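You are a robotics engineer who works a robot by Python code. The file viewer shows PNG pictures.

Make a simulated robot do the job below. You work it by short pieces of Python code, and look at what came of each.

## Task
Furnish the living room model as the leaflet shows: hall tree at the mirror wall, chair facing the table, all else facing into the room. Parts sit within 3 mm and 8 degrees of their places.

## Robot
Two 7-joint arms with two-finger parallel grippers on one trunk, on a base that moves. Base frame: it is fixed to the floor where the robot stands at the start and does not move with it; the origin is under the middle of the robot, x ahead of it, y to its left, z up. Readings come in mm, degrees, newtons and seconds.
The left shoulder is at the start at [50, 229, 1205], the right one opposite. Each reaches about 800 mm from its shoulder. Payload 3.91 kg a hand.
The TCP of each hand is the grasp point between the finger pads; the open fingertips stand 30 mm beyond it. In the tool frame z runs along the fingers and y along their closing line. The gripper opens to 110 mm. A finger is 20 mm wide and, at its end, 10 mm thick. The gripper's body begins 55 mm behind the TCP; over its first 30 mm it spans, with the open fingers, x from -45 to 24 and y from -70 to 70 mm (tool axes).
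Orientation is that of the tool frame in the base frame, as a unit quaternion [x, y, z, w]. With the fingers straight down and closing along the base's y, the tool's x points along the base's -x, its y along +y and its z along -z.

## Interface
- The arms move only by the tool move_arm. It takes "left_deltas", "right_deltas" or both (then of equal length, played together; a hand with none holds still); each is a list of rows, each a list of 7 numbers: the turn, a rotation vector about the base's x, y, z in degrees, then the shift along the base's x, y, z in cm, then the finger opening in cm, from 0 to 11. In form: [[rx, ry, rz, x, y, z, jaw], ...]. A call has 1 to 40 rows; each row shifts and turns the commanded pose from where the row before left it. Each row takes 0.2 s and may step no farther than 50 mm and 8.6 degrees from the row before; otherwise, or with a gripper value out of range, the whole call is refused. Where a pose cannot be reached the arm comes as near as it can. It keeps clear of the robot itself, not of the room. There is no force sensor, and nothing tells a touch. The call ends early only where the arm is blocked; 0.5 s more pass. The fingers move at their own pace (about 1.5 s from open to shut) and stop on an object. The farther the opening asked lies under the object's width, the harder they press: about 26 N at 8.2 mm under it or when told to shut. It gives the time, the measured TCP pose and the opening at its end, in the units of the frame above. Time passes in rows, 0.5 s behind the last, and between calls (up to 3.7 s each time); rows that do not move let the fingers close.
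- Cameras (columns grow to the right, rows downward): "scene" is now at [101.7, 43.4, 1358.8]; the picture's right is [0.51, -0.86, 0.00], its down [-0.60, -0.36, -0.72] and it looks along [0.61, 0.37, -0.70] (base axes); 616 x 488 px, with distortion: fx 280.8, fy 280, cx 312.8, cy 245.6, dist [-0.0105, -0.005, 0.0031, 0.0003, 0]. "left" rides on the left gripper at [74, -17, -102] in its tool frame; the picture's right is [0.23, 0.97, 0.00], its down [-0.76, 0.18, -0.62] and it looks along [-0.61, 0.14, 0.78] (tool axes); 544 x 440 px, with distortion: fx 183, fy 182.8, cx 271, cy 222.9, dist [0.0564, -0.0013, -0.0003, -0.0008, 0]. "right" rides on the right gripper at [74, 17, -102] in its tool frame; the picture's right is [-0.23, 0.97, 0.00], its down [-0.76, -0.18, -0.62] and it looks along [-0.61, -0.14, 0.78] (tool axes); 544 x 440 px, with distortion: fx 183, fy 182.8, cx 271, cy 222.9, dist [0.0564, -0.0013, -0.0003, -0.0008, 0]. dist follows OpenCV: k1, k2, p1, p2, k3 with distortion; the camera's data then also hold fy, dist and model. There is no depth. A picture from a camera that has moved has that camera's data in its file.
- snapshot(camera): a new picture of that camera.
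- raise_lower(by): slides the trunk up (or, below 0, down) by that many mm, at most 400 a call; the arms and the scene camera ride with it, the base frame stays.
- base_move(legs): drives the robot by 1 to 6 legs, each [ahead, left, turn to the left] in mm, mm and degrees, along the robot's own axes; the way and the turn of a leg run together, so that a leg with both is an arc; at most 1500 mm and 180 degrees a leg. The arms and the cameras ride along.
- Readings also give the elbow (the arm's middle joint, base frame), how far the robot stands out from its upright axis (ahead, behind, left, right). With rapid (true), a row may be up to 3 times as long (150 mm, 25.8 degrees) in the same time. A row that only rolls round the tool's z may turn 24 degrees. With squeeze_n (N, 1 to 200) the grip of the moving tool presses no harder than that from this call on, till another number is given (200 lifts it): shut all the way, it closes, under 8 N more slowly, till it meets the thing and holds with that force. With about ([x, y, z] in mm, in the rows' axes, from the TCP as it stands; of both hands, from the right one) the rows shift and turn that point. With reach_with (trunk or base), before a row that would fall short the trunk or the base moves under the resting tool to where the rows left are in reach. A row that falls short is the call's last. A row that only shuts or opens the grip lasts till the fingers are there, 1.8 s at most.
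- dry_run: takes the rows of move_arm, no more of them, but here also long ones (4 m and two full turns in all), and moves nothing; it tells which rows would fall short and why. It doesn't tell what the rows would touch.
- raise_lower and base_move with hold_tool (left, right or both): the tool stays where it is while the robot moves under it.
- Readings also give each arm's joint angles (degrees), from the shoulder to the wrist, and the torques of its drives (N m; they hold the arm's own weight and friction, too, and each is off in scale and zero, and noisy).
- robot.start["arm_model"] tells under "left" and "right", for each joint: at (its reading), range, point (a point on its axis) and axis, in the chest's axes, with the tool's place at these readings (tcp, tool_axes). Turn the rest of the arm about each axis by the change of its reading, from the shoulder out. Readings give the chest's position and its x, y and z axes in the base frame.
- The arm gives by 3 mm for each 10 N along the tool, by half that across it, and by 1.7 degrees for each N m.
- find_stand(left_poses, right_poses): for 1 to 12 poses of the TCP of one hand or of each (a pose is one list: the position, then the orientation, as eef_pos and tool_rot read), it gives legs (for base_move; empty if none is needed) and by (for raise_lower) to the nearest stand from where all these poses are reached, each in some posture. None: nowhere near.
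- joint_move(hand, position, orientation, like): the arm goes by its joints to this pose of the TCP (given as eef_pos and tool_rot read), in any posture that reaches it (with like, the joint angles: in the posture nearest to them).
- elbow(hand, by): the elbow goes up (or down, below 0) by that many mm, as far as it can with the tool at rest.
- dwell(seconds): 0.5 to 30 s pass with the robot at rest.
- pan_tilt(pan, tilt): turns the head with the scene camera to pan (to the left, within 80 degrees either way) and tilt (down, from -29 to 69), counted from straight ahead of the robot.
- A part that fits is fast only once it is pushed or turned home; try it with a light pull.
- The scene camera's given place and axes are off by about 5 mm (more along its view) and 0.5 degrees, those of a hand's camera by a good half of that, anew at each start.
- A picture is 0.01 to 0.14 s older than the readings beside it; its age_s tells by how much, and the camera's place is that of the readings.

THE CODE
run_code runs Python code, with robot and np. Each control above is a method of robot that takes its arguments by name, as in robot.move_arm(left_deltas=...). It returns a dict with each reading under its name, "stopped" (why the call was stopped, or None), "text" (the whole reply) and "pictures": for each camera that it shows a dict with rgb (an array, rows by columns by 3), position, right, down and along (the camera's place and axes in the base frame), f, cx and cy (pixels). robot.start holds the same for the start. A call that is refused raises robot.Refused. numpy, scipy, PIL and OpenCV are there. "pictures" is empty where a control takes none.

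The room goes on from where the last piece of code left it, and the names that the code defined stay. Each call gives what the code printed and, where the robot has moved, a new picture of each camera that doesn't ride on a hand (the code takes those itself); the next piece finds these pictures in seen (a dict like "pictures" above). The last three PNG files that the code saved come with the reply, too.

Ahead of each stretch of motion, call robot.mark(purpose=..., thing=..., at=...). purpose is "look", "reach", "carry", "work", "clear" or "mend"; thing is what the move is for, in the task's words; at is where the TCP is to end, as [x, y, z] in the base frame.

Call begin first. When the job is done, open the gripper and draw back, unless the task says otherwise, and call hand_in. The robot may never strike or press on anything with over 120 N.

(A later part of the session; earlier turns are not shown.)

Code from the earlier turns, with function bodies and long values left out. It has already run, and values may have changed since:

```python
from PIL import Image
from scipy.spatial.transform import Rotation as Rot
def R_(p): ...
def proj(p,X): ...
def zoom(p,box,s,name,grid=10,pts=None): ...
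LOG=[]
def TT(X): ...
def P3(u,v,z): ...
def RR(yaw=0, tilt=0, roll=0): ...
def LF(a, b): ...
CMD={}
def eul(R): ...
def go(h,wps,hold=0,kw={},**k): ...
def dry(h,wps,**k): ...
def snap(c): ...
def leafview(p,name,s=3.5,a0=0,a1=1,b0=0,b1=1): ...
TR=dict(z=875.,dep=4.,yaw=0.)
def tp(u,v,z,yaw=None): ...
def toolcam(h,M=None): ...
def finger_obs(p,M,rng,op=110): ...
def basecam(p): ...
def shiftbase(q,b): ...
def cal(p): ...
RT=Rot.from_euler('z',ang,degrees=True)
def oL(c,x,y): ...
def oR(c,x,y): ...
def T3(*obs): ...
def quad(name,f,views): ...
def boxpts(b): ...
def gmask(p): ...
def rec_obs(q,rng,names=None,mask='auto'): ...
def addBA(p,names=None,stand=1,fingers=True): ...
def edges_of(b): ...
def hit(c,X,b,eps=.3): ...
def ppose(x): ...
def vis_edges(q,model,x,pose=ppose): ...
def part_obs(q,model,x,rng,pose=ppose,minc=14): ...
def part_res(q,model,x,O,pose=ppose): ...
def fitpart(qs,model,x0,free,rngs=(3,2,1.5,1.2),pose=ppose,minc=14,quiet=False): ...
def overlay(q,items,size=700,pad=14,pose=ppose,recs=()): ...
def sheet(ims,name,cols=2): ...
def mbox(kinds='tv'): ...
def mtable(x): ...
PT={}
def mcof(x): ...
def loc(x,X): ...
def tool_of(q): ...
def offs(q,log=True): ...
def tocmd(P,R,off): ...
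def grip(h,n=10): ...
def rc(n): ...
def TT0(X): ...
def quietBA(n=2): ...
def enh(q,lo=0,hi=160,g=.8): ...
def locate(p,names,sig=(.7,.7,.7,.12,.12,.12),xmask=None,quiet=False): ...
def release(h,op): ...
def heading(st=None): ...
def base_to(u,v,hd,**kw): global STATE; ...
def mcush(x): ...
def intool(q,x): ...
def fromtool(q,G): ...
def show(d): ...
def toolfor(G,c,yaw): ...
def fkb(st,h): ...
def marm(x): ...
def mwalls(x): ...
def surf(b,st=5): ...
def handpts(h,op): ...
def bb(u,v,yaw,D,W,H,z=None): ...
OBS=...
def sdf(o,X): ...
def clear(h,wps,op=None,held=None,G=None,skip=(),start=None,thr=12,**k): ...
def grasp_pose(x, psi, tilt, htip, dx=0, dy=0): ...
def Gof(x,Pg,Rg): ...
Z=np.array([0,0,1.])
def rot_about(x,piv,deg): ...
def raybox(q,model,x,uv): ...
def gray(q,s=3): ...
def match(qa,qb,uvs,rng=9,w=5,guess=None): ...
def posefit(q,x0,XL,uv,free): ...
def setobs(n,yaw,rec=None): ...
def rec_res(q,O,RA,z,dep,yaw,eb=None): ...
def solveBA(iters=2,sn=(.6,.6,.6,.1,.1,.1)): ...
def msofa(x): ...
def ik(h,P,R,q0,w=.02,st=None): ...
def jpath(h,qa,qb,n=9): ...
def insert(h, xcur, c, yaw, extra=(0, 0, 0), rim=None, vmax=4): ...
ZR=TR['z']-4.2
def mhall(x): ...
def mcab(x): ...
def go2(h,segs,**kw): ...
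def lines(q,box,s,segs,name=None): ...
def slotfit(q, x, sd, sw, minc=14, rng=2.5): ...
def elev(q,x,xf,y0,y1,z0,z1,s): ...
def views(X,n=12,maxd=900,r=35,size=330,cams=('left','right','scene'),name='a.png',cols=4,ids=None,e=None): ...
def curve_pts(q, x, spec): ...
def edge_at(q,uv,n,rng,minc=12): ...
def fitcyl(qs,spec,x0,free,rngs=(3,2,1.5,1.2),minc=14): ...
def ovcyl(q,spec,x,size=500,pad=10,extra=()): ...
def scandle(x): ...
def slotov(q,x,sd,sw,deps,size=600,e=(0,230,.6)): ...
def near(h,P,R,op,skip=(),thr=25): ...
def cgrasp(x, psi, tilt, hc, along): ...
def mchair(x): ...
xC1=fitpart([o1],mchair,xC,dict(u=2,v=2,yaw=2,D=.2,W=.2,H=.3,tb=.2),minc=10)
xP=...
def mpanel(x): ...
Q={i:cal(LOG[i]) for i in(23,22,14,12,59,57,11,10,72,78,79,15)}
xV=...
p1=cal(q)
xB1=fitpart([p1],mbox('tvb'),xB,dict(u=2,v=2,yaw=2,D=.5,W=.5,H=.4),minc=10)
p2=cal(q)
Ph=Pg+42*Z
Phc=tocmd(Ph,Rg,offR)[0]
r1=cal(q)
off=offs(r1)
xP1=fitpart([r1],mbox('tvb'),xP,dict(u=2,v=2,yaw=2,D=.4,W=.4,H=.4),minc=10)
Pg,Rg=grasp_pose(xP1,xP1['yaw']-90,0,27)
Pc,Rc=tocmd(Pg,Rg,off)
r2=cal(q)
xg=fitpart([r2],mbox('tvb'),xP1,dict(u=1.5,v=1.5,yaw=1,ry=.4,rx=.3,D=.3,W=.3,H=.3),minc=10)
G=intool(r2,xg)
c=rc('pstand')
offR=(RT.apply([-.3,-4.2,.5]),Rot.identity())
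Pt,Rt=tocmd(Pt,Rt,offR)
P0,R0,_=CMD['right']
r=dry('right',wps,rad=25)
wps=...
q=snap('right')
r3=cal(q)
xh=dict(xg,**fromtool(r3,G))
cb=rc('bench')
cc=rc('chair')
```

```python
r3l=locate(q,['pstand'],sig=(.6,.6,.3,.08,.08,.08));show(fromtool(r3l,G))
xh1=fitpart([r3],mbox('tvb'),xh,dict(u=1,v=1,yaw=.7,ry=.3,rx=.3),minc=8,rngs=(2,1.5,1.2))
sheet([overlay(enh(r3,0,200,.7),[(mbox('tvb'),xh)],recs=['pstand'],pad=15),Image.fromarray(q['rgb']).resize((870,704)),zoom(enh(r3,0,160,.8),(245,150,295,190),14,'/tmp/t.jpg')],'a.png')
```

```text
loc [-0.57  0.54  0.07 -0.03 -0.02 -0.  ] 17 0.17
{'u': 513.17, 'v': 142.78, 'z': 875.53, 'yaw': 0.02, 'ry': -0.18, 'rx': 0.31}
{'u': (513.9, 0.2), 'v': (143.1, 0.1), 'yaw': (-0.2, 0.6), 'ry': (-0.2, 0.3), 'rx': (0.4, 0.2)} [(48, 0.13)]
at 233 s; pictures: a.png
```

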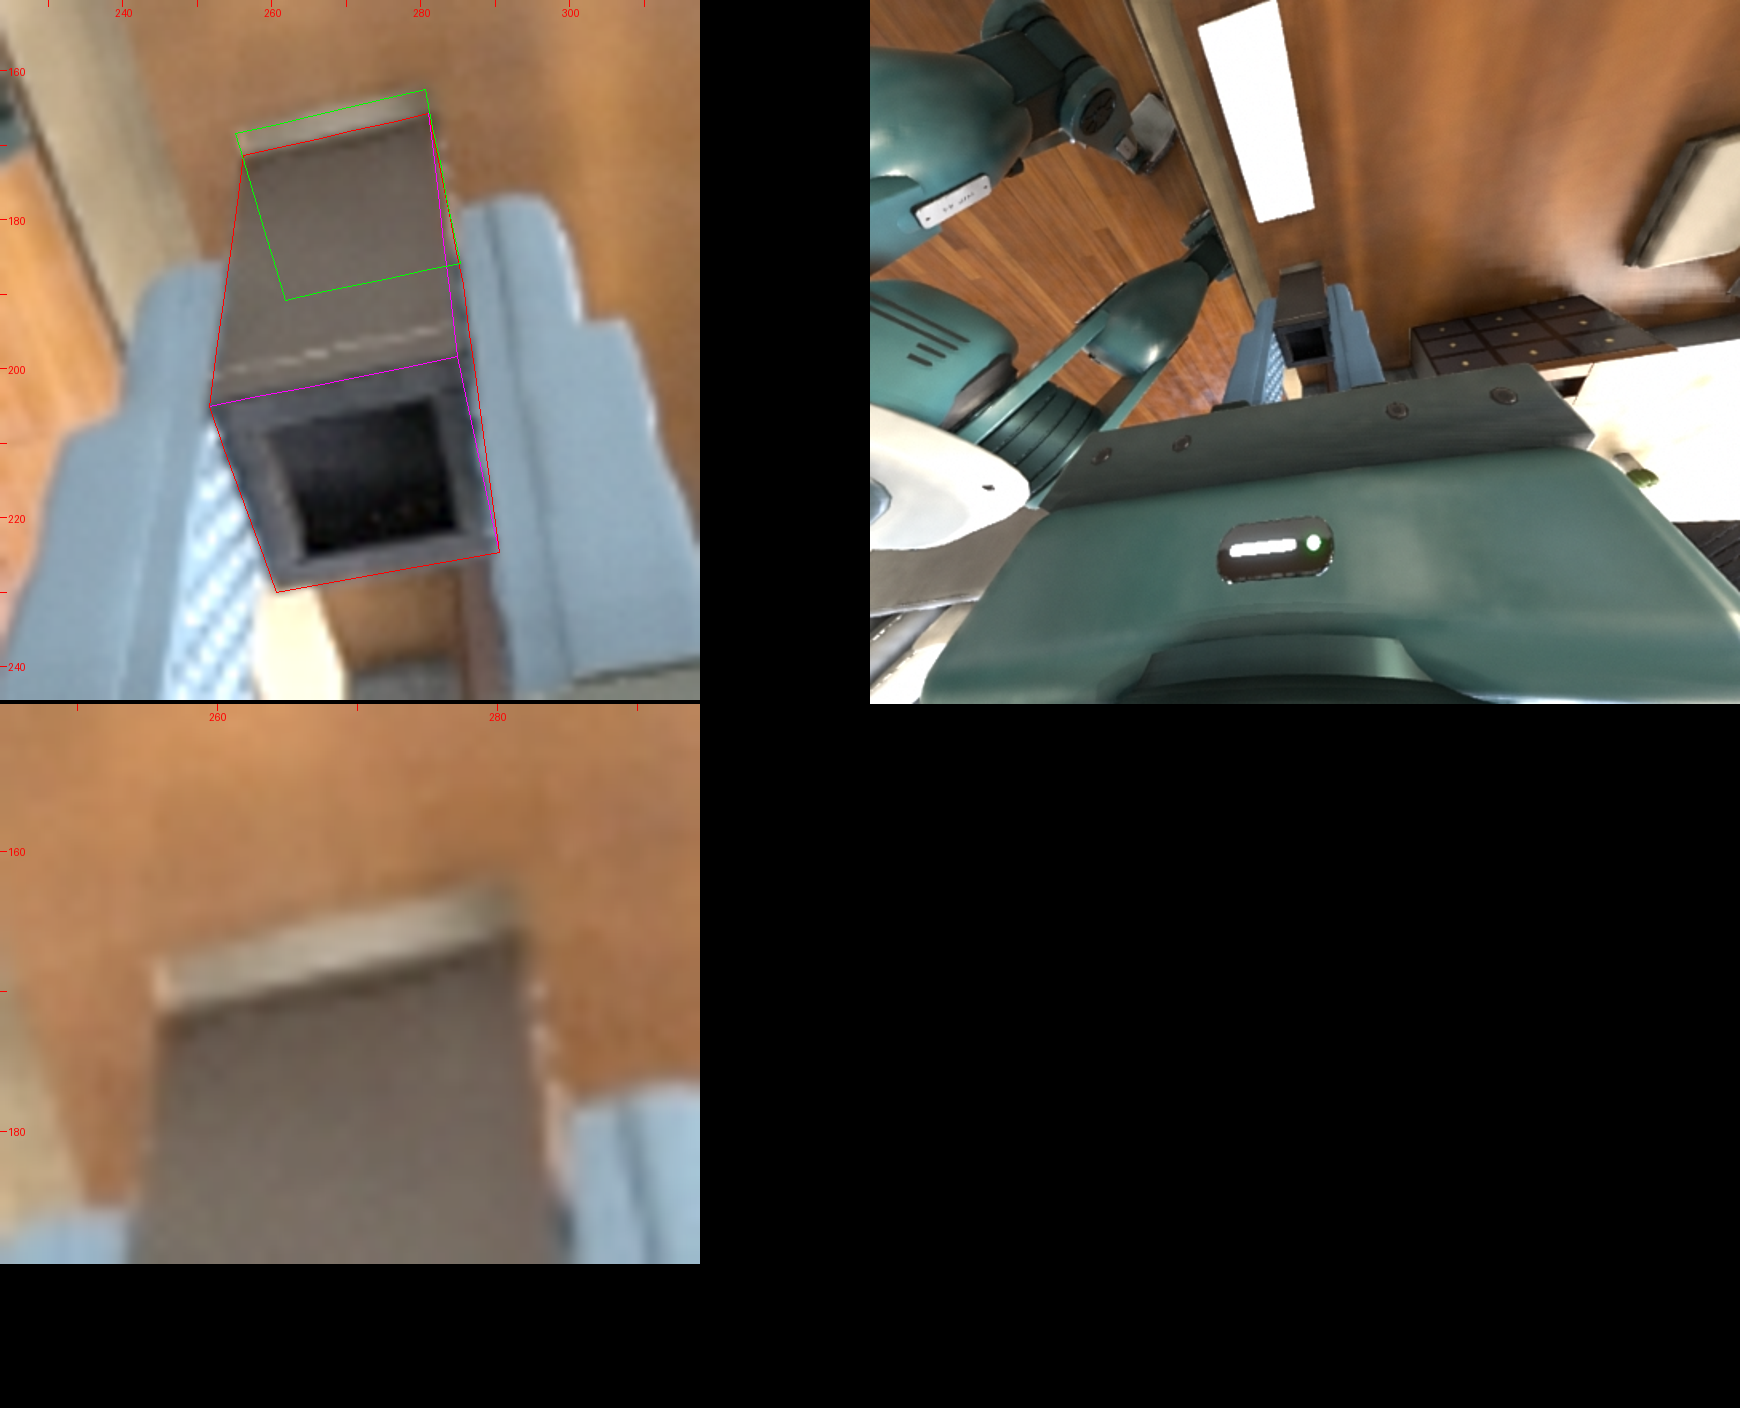

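```python
xi=dict(xh,u=513.2,v=142.95,z=875.3,yaw=0)
insert('right',xi,[c[0],c[1],ZR],0,extra=(0,0,-.6),rim=7,vmax=3.5)
q=snap('right');r4=cal(q);offs(r4)
print(match(r3,r4,[(259,209),(281,204),(285,222),(264,225)],rng=4,w=3).round(2))
xh2=dict(xg,**fromtool(r4,G));show(xh2)
sheet([overlay(enh(r4,0,200,.7),[(mbox('tvb'),xh2)],recs=['pstand'],pad=15),zoom(enh(r4,0,160,.8),(245,150,295,190),14,'/tmp/t.jpg')],'a.png')
```

```text
move [  0.07   0.11 -11.68] yaw 0
right cmd [514.2 148.5 920. ] [-89.92   0.34   0.18] | got [512.9 143.9 920.8] [-89.98   0.13   0.39] open 23.6 q [61.5, 46.7, -80.4, 130.3, -112.4, 93.7, 16.4]
t 234.9 chest z 1205.3 stopped: None
true [513.3 143.3 921.1] [-89.94   0.12   0.4 ] true-cmd [-0.9  -5.24  1.05] [ 0.23 -0.22 -0.02]
[[0.   0.   0.97]
 [0.   0.   1.  ]
 [0.   0.   1.  ]
 [0.   0.   1.  ]]
{'u': 512.95, 'v': 142.36, 'z': 863.79, 'yaw': -0.02, 'D': 23.37, 'W': 23.69, 'H': 55.57, 'ry': -0.22, 'rx': 0.23}
at 235 s; pictures: scene, a.png
```

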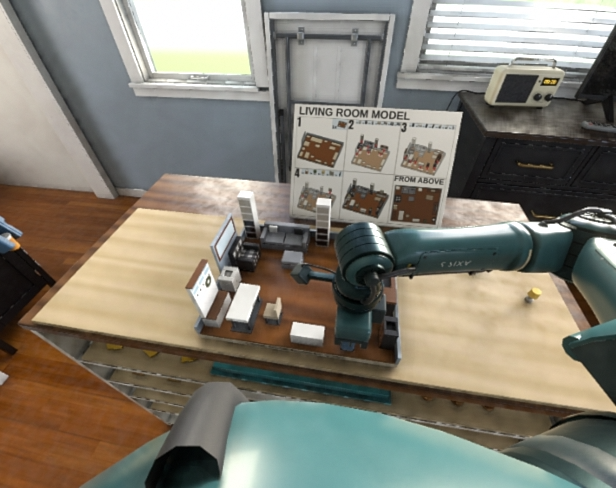

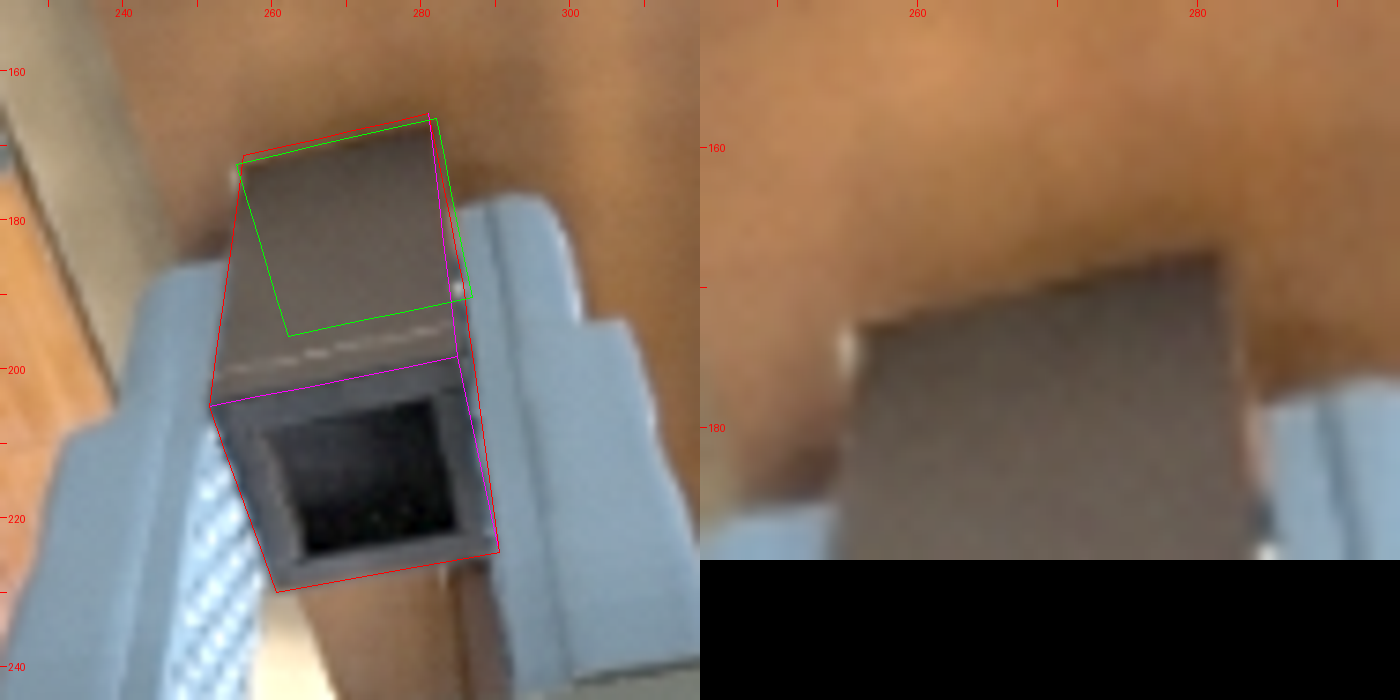

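```python
setobs('pstand',0)
def leafbest(a,b):
    L=[]
    for p in LOG:
        try: q=cal(p)
        except: continue
        X=LF(a,b);d=X-q['position'];zc=d@R_(q)[2]
        if zc<20: continue
        uv=proj(q,X)[0];h,w=p['rgb'].shape[:2]
        if 0<uv[0]<w and 0<uv[1]<h and np.linalg.norm(d)/zc<2.3 and (p['cam']=='scene' or gmask(q)[int(uv[1]),int(uv[0])]==0): L.append((round(float(zc/q['f']),2),p['id']))
    return sorted(L)[:6]
for ab in[(.17,.25),(.17,.42),(.5,.25),(.83,.2)]: print(ab,leafbest(*ab))
ims=[]
for i,(a0,a1,b0,b1) in[(6,(0,.34,0,.5)),(6,(.33,.67,0,.5)),(6,(.66,1,0,.5))]:
    leafview(cal(LOG[i]),'/tmp/l.png',4.2,a0,a1,b0,b1);ims.append(Image.open('/tmp/l.png').copy())
for i,(a0,a1,b0,b1) in[(leafbest(.17,.25)[0][1],(0,.34,0,.5)),(leafbest(.5,.25)[0][1],(.33,.67,0,.5)),(72,(.66,1,0,.5))]:
    leafview(cal(LOG[i]),'/tmp/l.png',4.2,a0,a1,b0,b1);ims.append(Image.open('/tmp/l.png').copy())
sheet(ims,'a.png',3)
```

```text
(0.17, 0.25) [(0.88, 70), (0.98, 39), (1.03, 69), (1.21, 37), (1.42, 71), (2.67, 2)]
(0.17, 0.42) [(0.76, 40), (0.81, 39), (0.83, 69), (1.02, 6), (1.26, 71), (2.56, 2)]
(0.5, 0.25) [(0.64, 49), (0.69, 47), (0.99, 6), (1.21, 53), (1.36, 70), (1.51, 69)]
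(0.83, 0.2) [(0.97, 82), (1.03, 6), (1.12, 8), (1.29, 15), (1.43, 44), (1.47, 43)]
at 235 s; pictures: l.png, a.png
```

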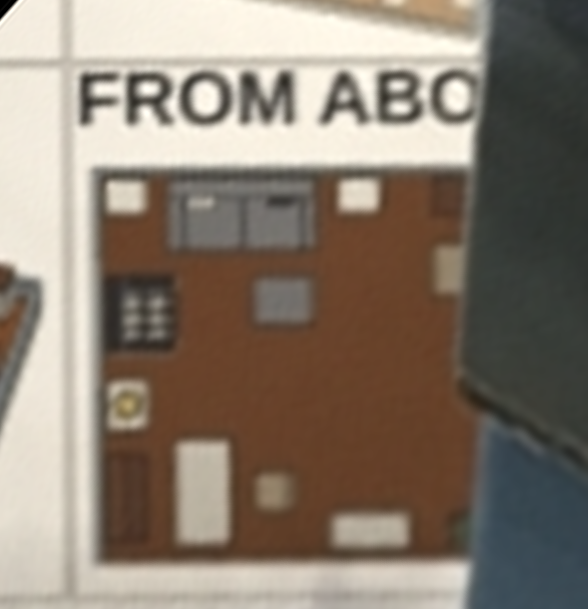

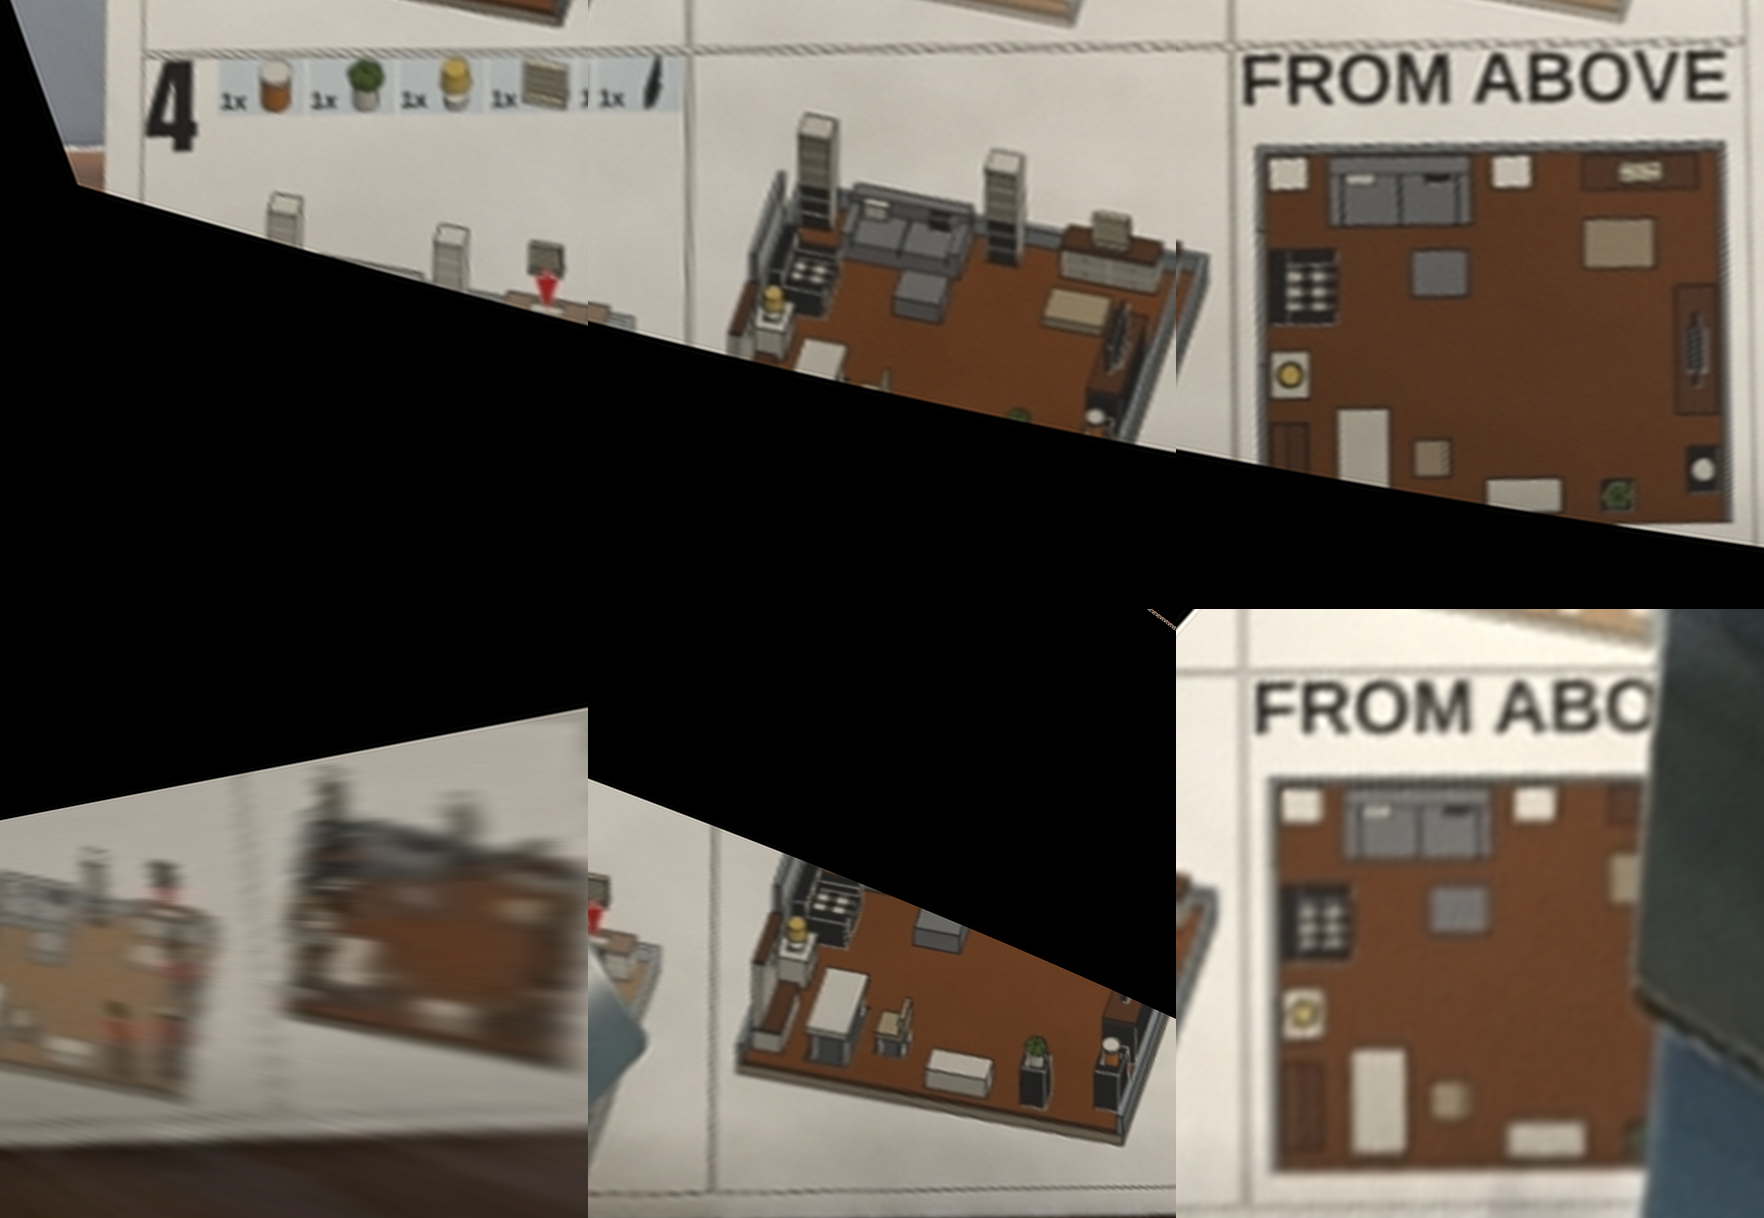

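```python
xV=fitpart([p1,p2,Q[23],Q[14]],mpanel,xV,dict(u=2,v=2,yaw=1,D=.5,W=.5,H=.5,z0=1,D2=.5,W2=.5,t2=1),minc=8);PT['tv']=xV
Pg,Rg=grasp_pose(xV,xV['yaw']-90,0,18);Ph=Pg+38*Z;print(TT(Pg),eul(Rg),near('right',Pg,Rg,24,thr=35))
P0,R0,_=CMD['right'];offR=(RT.apply([-.5,-4.6,.6]),Rot.identity());Phc=tocmd(Ph,Rg,offR)[0]
wps=[(P0+62*Z,R0,36),(P3(560,90,1000),R0,30),(P3(790,-225,985),Rg,26),(Phc,Rg,26)]
clear('right',wps,start=[P0,R0,36],thr=30,rad=22,v0=.3)
r=dry('right',wps+[(Pg,Rg,20)],rad=22);assert 'every row' in r['text']
robot.mark(purpose='clear',thing='plant stand',at=list(map(float,P0+62*Z)))
release('right',36)
robot.mark(purpose='reach',thing='TV',at=list(map(float,Pg)))
go('right',wps,rad=22,v0=.3)
q=snap('right');s1=cal(q);off=offs(s1)
xV1=fitpart([s1],mpanel,xV,dict(u=2,v=2,yaw=2,D=.3,W=.3,H=.3,D2=.3,W2=.3),minc=10)
sheet([overlay(enh(s1,0,220,.7),[(mpanel,xV1)]),Image.fromarray(q['rgb']).resize((870,704)),overlay(enh(p2,0,220,.7),[(mpanel,xV)])],'a.png')
```

```text
{'u': (826.6, 0.0), 'v': (-274.9, 0.1), 'yaw': (0.6, 0.1), 'D': (5.8, 0.1), 'W': (57.6, 0.1), 'H': (43.7, 0.1), 'z0': (9.2, 1.0), 'D2': (13.9, 0.1), 'W2': (33.8, 0.4), 't2': (8.4, 0.4)} [(82, 0.76), (54, 0.25), (102, 0.14), (75, 0.73)]
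[ 826.6 -274.9  898.2] [-89.39  -0.     0.  ] {('finger', 'mat'): 18.0, ('finger', 'tv'): 4.9}
17 rows; near: {('finger', 'floor'): (25.6, 1), ('finger', 'pstand'): (5.2, 2), ('finger', 'tv'): (13.6, 17)}
18 every row is in reach
right cmd [514.2 148.5 920. ] [-89.92   0.34   0.18] | got [512.8 143.9 920.8] [-89.98   0.13   0.39] open 35.7 q [61.5, 46.7, -80.4, 130.3, -112.5, 93.7, 16.4]
t 235.5 chest z 1205.4 stopped: None
right cmd [ 827.1 -270.3  935.6] [-89.39  -0.     0.  ] | got [ 826.9 -275.9  936.8] [-8.909e+01 -2.500e-01 -5.000e-02] open 25.5 q [62.9, 70.6, -64.7, 46.7, -95.8, 83.7, -91.3]
t 239.5 chest z 1208.5 stopped: None
true [ 826.8 -276.   937.2] [-8.905e+01 -2.900e-01 -3.000e-02] true-cmd [-0.34 -5.62  1.57] [0.29 0.04 0.33]
{'u': (826.7, 0.1), 'v': (-275.7, 0.4), 'yaw': (0.1, 0.3), 'D': (5.4, 0.2), 'W': (57.6, 0.3), 'H': (43.6, 0.3), 'D2': (13.9, 0.2), 'W2': (33.8, 0.3)} [(83, 0.12)]
at 240 s; pictures: scene, a.png
```

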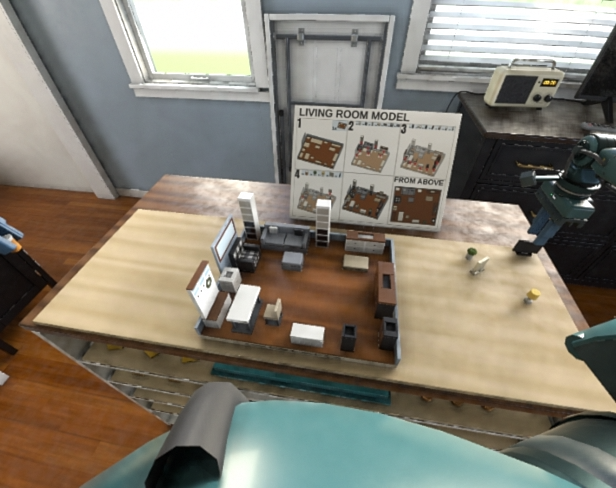

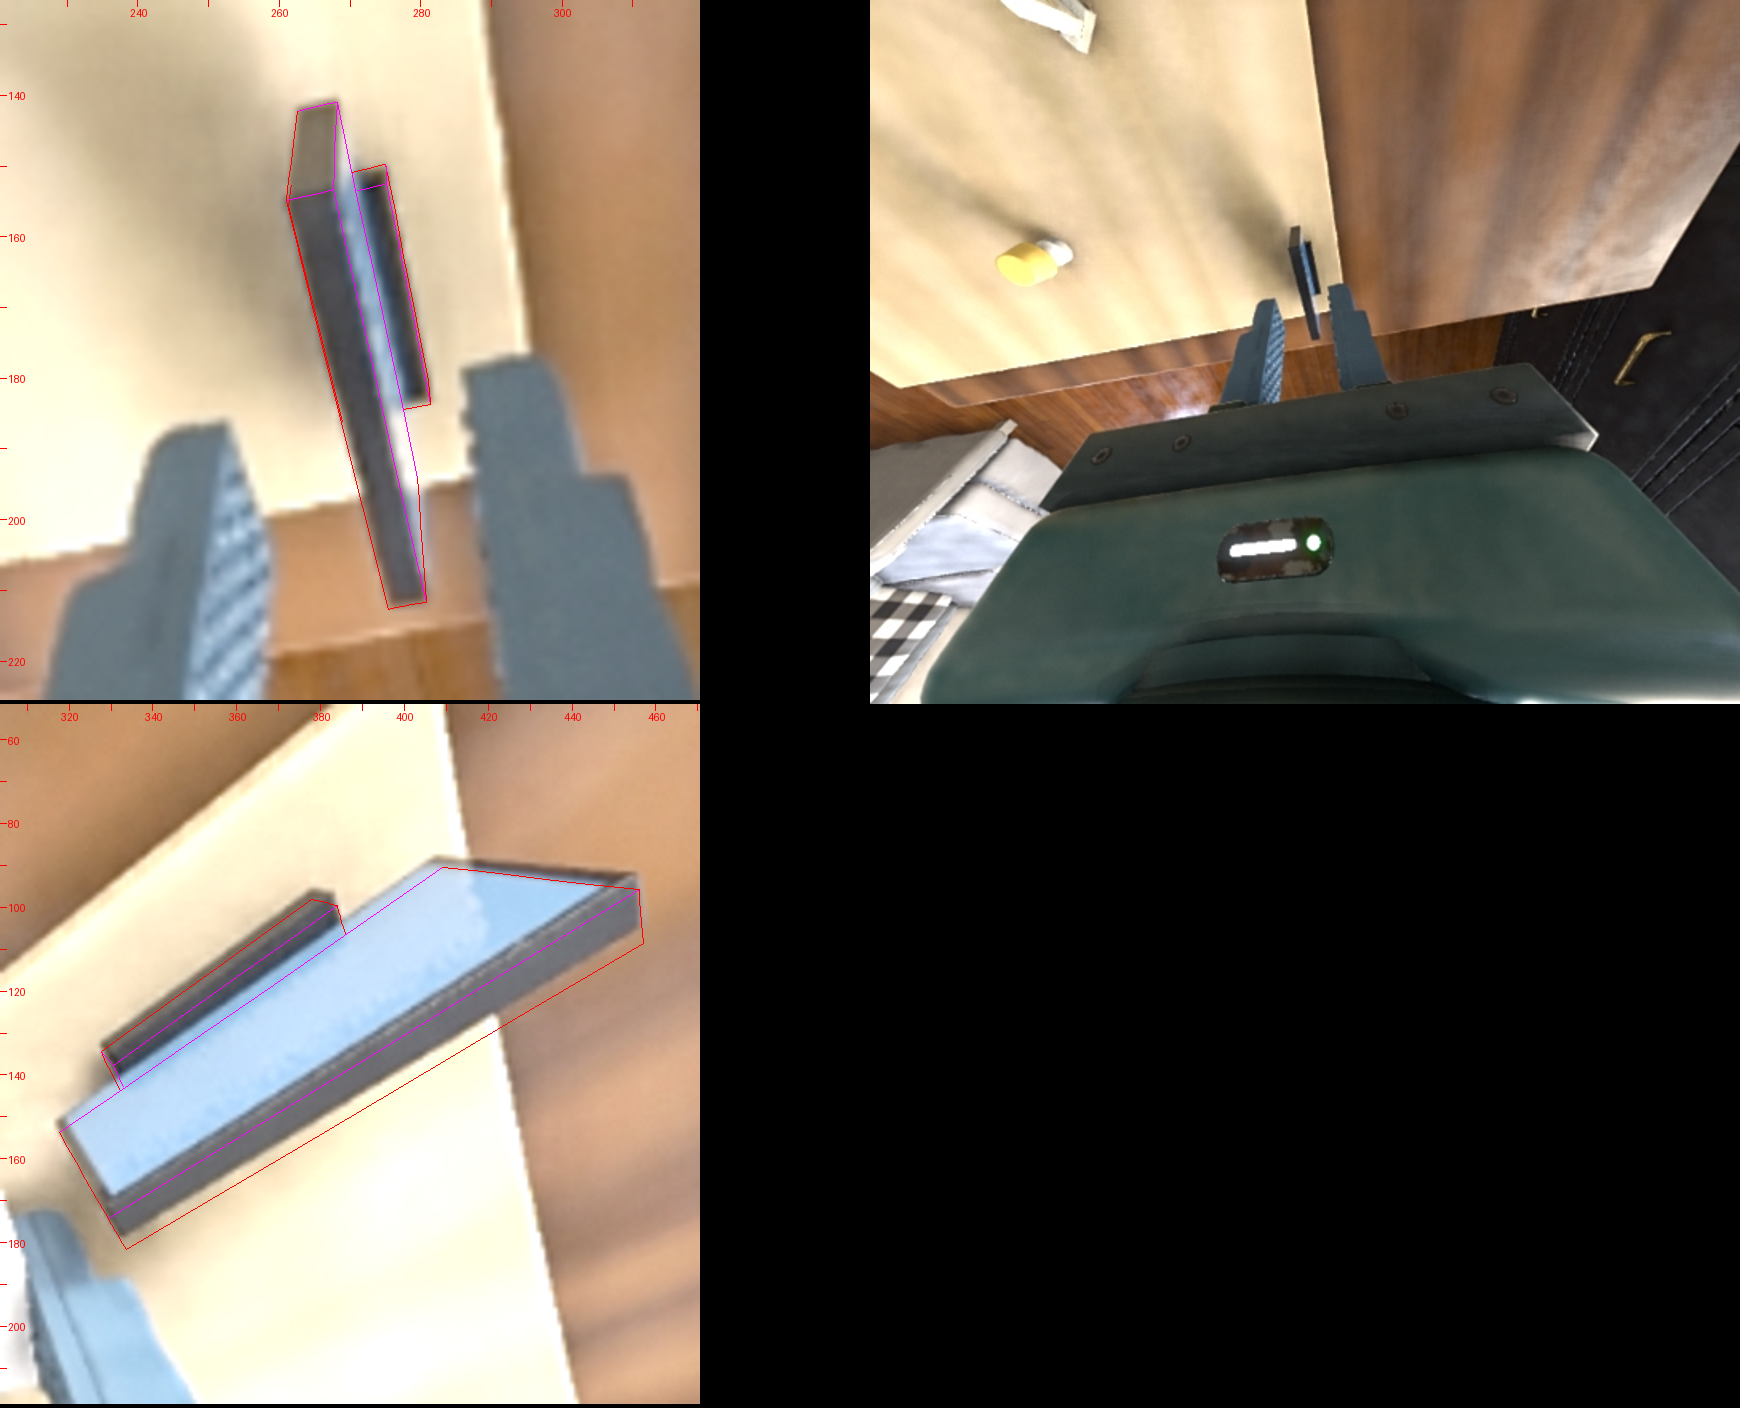

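```python
xVp=fitpart([p2],mpanel,dict(xV1,u=828,v=-274.5,t2=6),dict(u=2,v=2,yaw=1,D=.3,W=1,H=.5,z0=1,D2=.2,W2=.5,t2=1.5),minc=8)
xV1=fitpart([s1],mpanel,dict(xV1,**{k:xVp[k] for k in 'W H z0 W2 t2'.split()}),dict(u=2,v=2,yaw=2,D=.3,W=.3,H=.2),minc=10)
Pg,Rg=grasp_pose(xV1,xV1['yaw']-90,0,18)
Pc,Rc=tocmd(Pg,Rg,off)
robot.mark(purpose='reach',thing='TV',at=list(map(float,Pg)))
go('right',[(Pc,Rc,18)],vmax=18)
grip('right',18)
q=snap('right');s2=cal(q);off2=offs(s2)
xg=fitpart([s2],mpanel,xV1,dict(u=1.5,v=1.5,yaw=1,ry=.4,rx=.3,D=.2,W=.3,H=.3,D2=.2,W2=.2),minc=10)
G=intool(s2,xg);print(G[0].round(2),intool(s2,xV1)[0].round(2))
sheet([overlay(enh(s2,0,220,.7),[(mpanel,xg)]),Image.fromarray(q['rgb']).resize((870,704)),overlay(enh(p2,0,220,.7),[(mpanel,xVp)])],'a.png')
```

```text
{'u': (828.0, 0.1), 'v': (-275.2, 0.1), 'yaw': (0.6, 0.2), 'D': (5.6, 0.2), 'W': (57.9, 0.2), 'H': (43.0, 0.2), 'z0': (9.2, 1.0), 'D2': (13.9, 0.2), 'W2': (33.8, 0.3), 't2': (7.1, 0.8)} [(105, 0.07)]
{'u': (826.7, 0.1), 'v': (-275.8, 0.3), 'yaw': (0.2, 0.3), 'D': (5.3, 0.2), 'W': (57.9, 0.3), 'H': (43.0, 0.2)} [(105, 0.17)]
right cmd [ 827.  -270.2  896.6] [-9.018e+01  2.900e-01  4.000e-02] | got [ 826.7 -274.4  896.5] [-90.07   0.23  -0.11] open 17.8 q [58.9, 68.0, -65.3, 43.3, -94.7, 78.8, -91.5]
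t 240.8 chest z 1208.5 stopped: None
right cmd [ 827.  -270.2  896.6] [-9.018e+01  2.900e-01  4.000e-02] | got [ 826.7 -274.4  896.5] [-90.07   0.23  -0.11] open 5.5 q [58.9, 68.0, -65.3, 43.2, -94.7, 78.8, -91.4]
t 242.2 chest z 1208.5 stopped: None
true [ 827.1 -275.5  897.1] [-9.002e+01  2.400e-01 -1.000e-02] true-cmd [ 0.06 -5.26  0.44] [0.06 0.05 0.16]
{'u': (826.7, 0.3), 'v': (-275.3, 0.3), 'yaw': (-0.3, 0.7), 'ry': (0.0, 0.3), 'rx': (0.0, 0.3), 'D': (5.4, 0.2), 'W': (57.9, 0.3), 'H': (43.0, 0.3), 'D2': (13.9, 0.2), 'W2': (33.8, 0.2)} [(34, 0.22)]
[ 0.34 -0.38 46.87] [-0.17 -0.39 46.87]
at 242 s; pictures: scene, a.png
```

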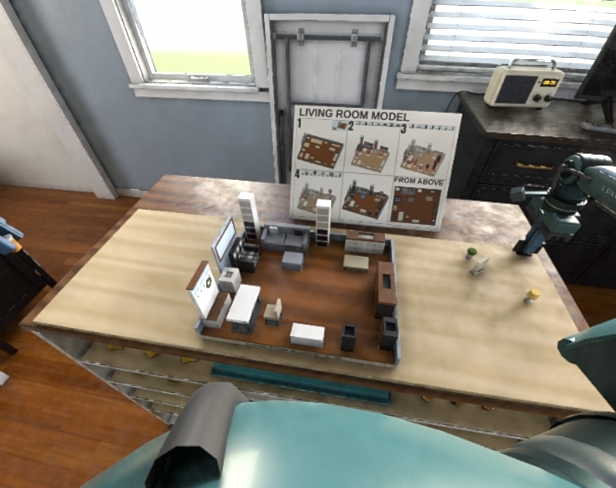

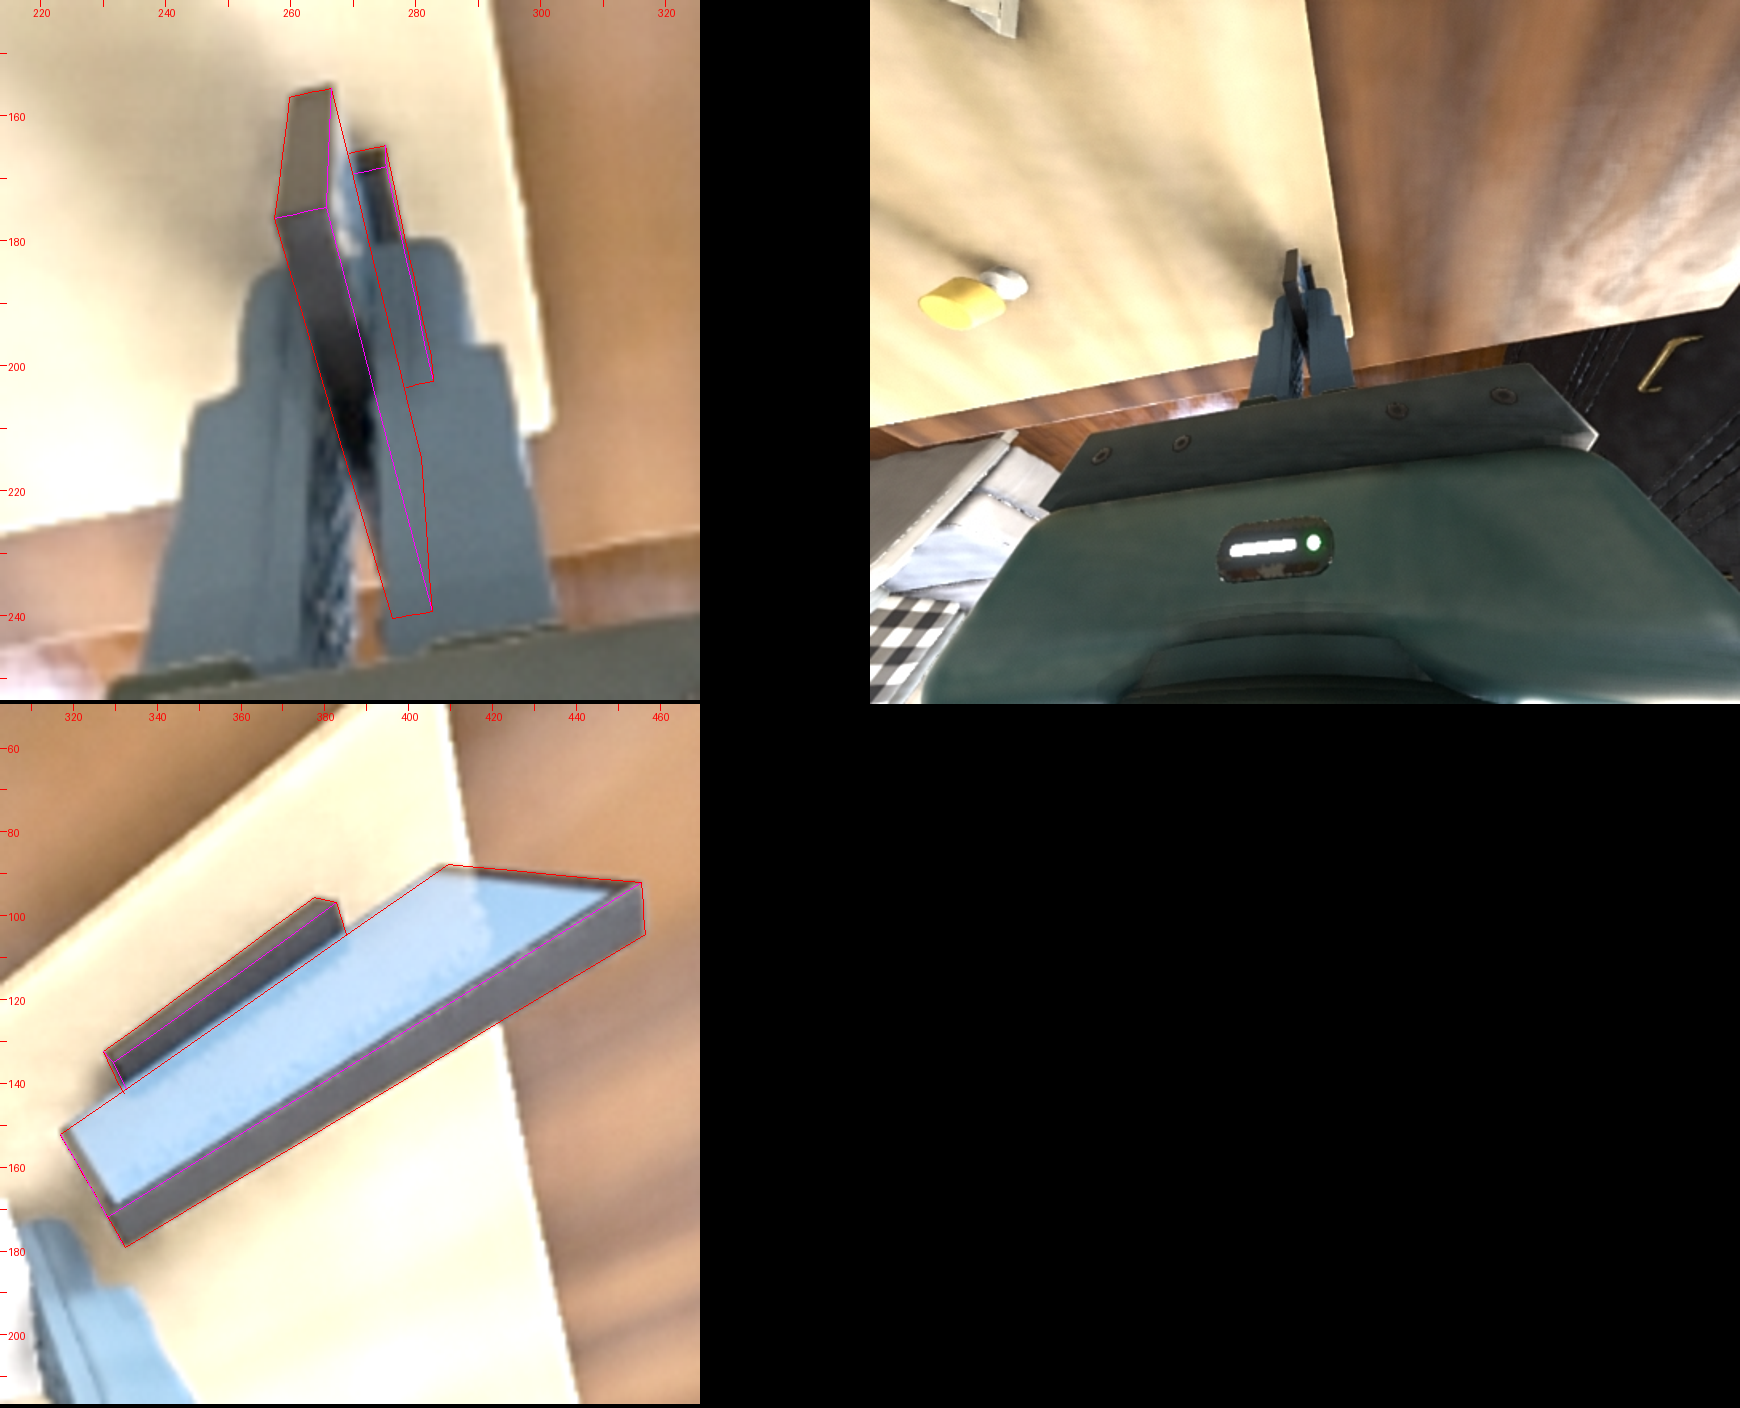

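```python
xg['yaw']=-.05;G=intool(s2,xg);OBS['tv'].update(W=58)
c=rc('tvstand');zt=ZR+62.4;offR=(RT.apply([-.3,-4.4,.8]),Rot.identity())
Pt,Rt=toolfor(G,[c[0],c[1]+.3,zt+6.5],90);Pt,Rt=tocmd(Pt,Rt,offR);print(TT(Pt),eul(Rt))
P0,R0,_=CMD['right']
wps=[(P0+70*Z,RR(-86),0),(P3(720,-90,1015),RR(-45),0),(Pt+34*Z+RT.apply([4,-10,0]),RR(-3),0),(Pt,Rt,0)]
clear('right',wps,op=6,held='tv',G=G,thr=35,rad=25,v0=.15)
r=dry('right',wps,rad=25);assert 'every row' in r['text']
robot.mark(purpose='carry',thing='TV',at=list(map(float,Pt-10*Z)))
go('right',wps,rad=25,v0=.15)
q=snap('right');s3_=cal(q);offs(s3_)
xh=dict(xg,**fromtool(s3_,G));show(xh)
xTS=dict(PT['tvstand'],u=c[0],v=c[1],z=ZR,yaw=90,D=31.4,W=98.8,H=62.4)
xTS=fitpart([s3_],mbox('tvb'),xTS,dict(u=2,v=2,yaw=1,z=.5),minc=10)
def mslot(x): return [((-x['sd']/2,x['sd']/2,-x['sw']/2,x['sw']/2,x['H']-.01,x['H']),'t')]
xTS.update(sd=15.1,sw=34.8)
sheet([overlay(enh(s3_,0,220,.7),[(mpanel,xh),(mbox('tvb'),xTS),(mslot,xTS)],size=880),Image.fromarray(q['rgb']).resize((870,704)),zoom(enh(s3_,0,160,.7),(245,145,305,205),14,'/tmp/t.jpg')],'a.png')
```

```text
[627.1  83.6 979.2] [0.03 0.24 0.03]
16 rows; near: {('finger', 'mat'): (18.4, 1), ('held', 'mat'): (1.6, 1), ('held', 'tvstand'): (5.6, 16), ('finger', 'tvstand'): (22.5, 16)}
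16 every row is in reach
right cmd [627.1  83.6 979.2] [0.03 0.24 0.03] | got [626.8  79.7 980.3] [0.44 0.02 0.11] open 5.5 q [68.8, 61.6, -72.2, 119.3, -99.3, 93.7, -99.4]
t 245.9 chest z 1205.4 stopped: None
true [627.1  79.2 979.7] [0.38 0.04 0.18] true-cmd [ 0.01 -4.33  0.47] [0.15 0.2  0.35]
{'u': 626.84, 'v': 79.0, 'z': 932.79, 'yaw': 90.35, 'D': 5.35, 'W': 57.9, 'H': 42.97, 'z0': 9.2, 'D2': 13.89, 'W2': 33.84, 't2': 7.15, 'ry': -0.15, 'rx': 0.2}
{'u': (626.6, 0.2), 'v': (79.7, 0.2), 'yaw': (89.8, 0.3), 'z': (864.1, 0.5)} [(58, 0.18)]
at 246 s; pictures: scene, a.png
```

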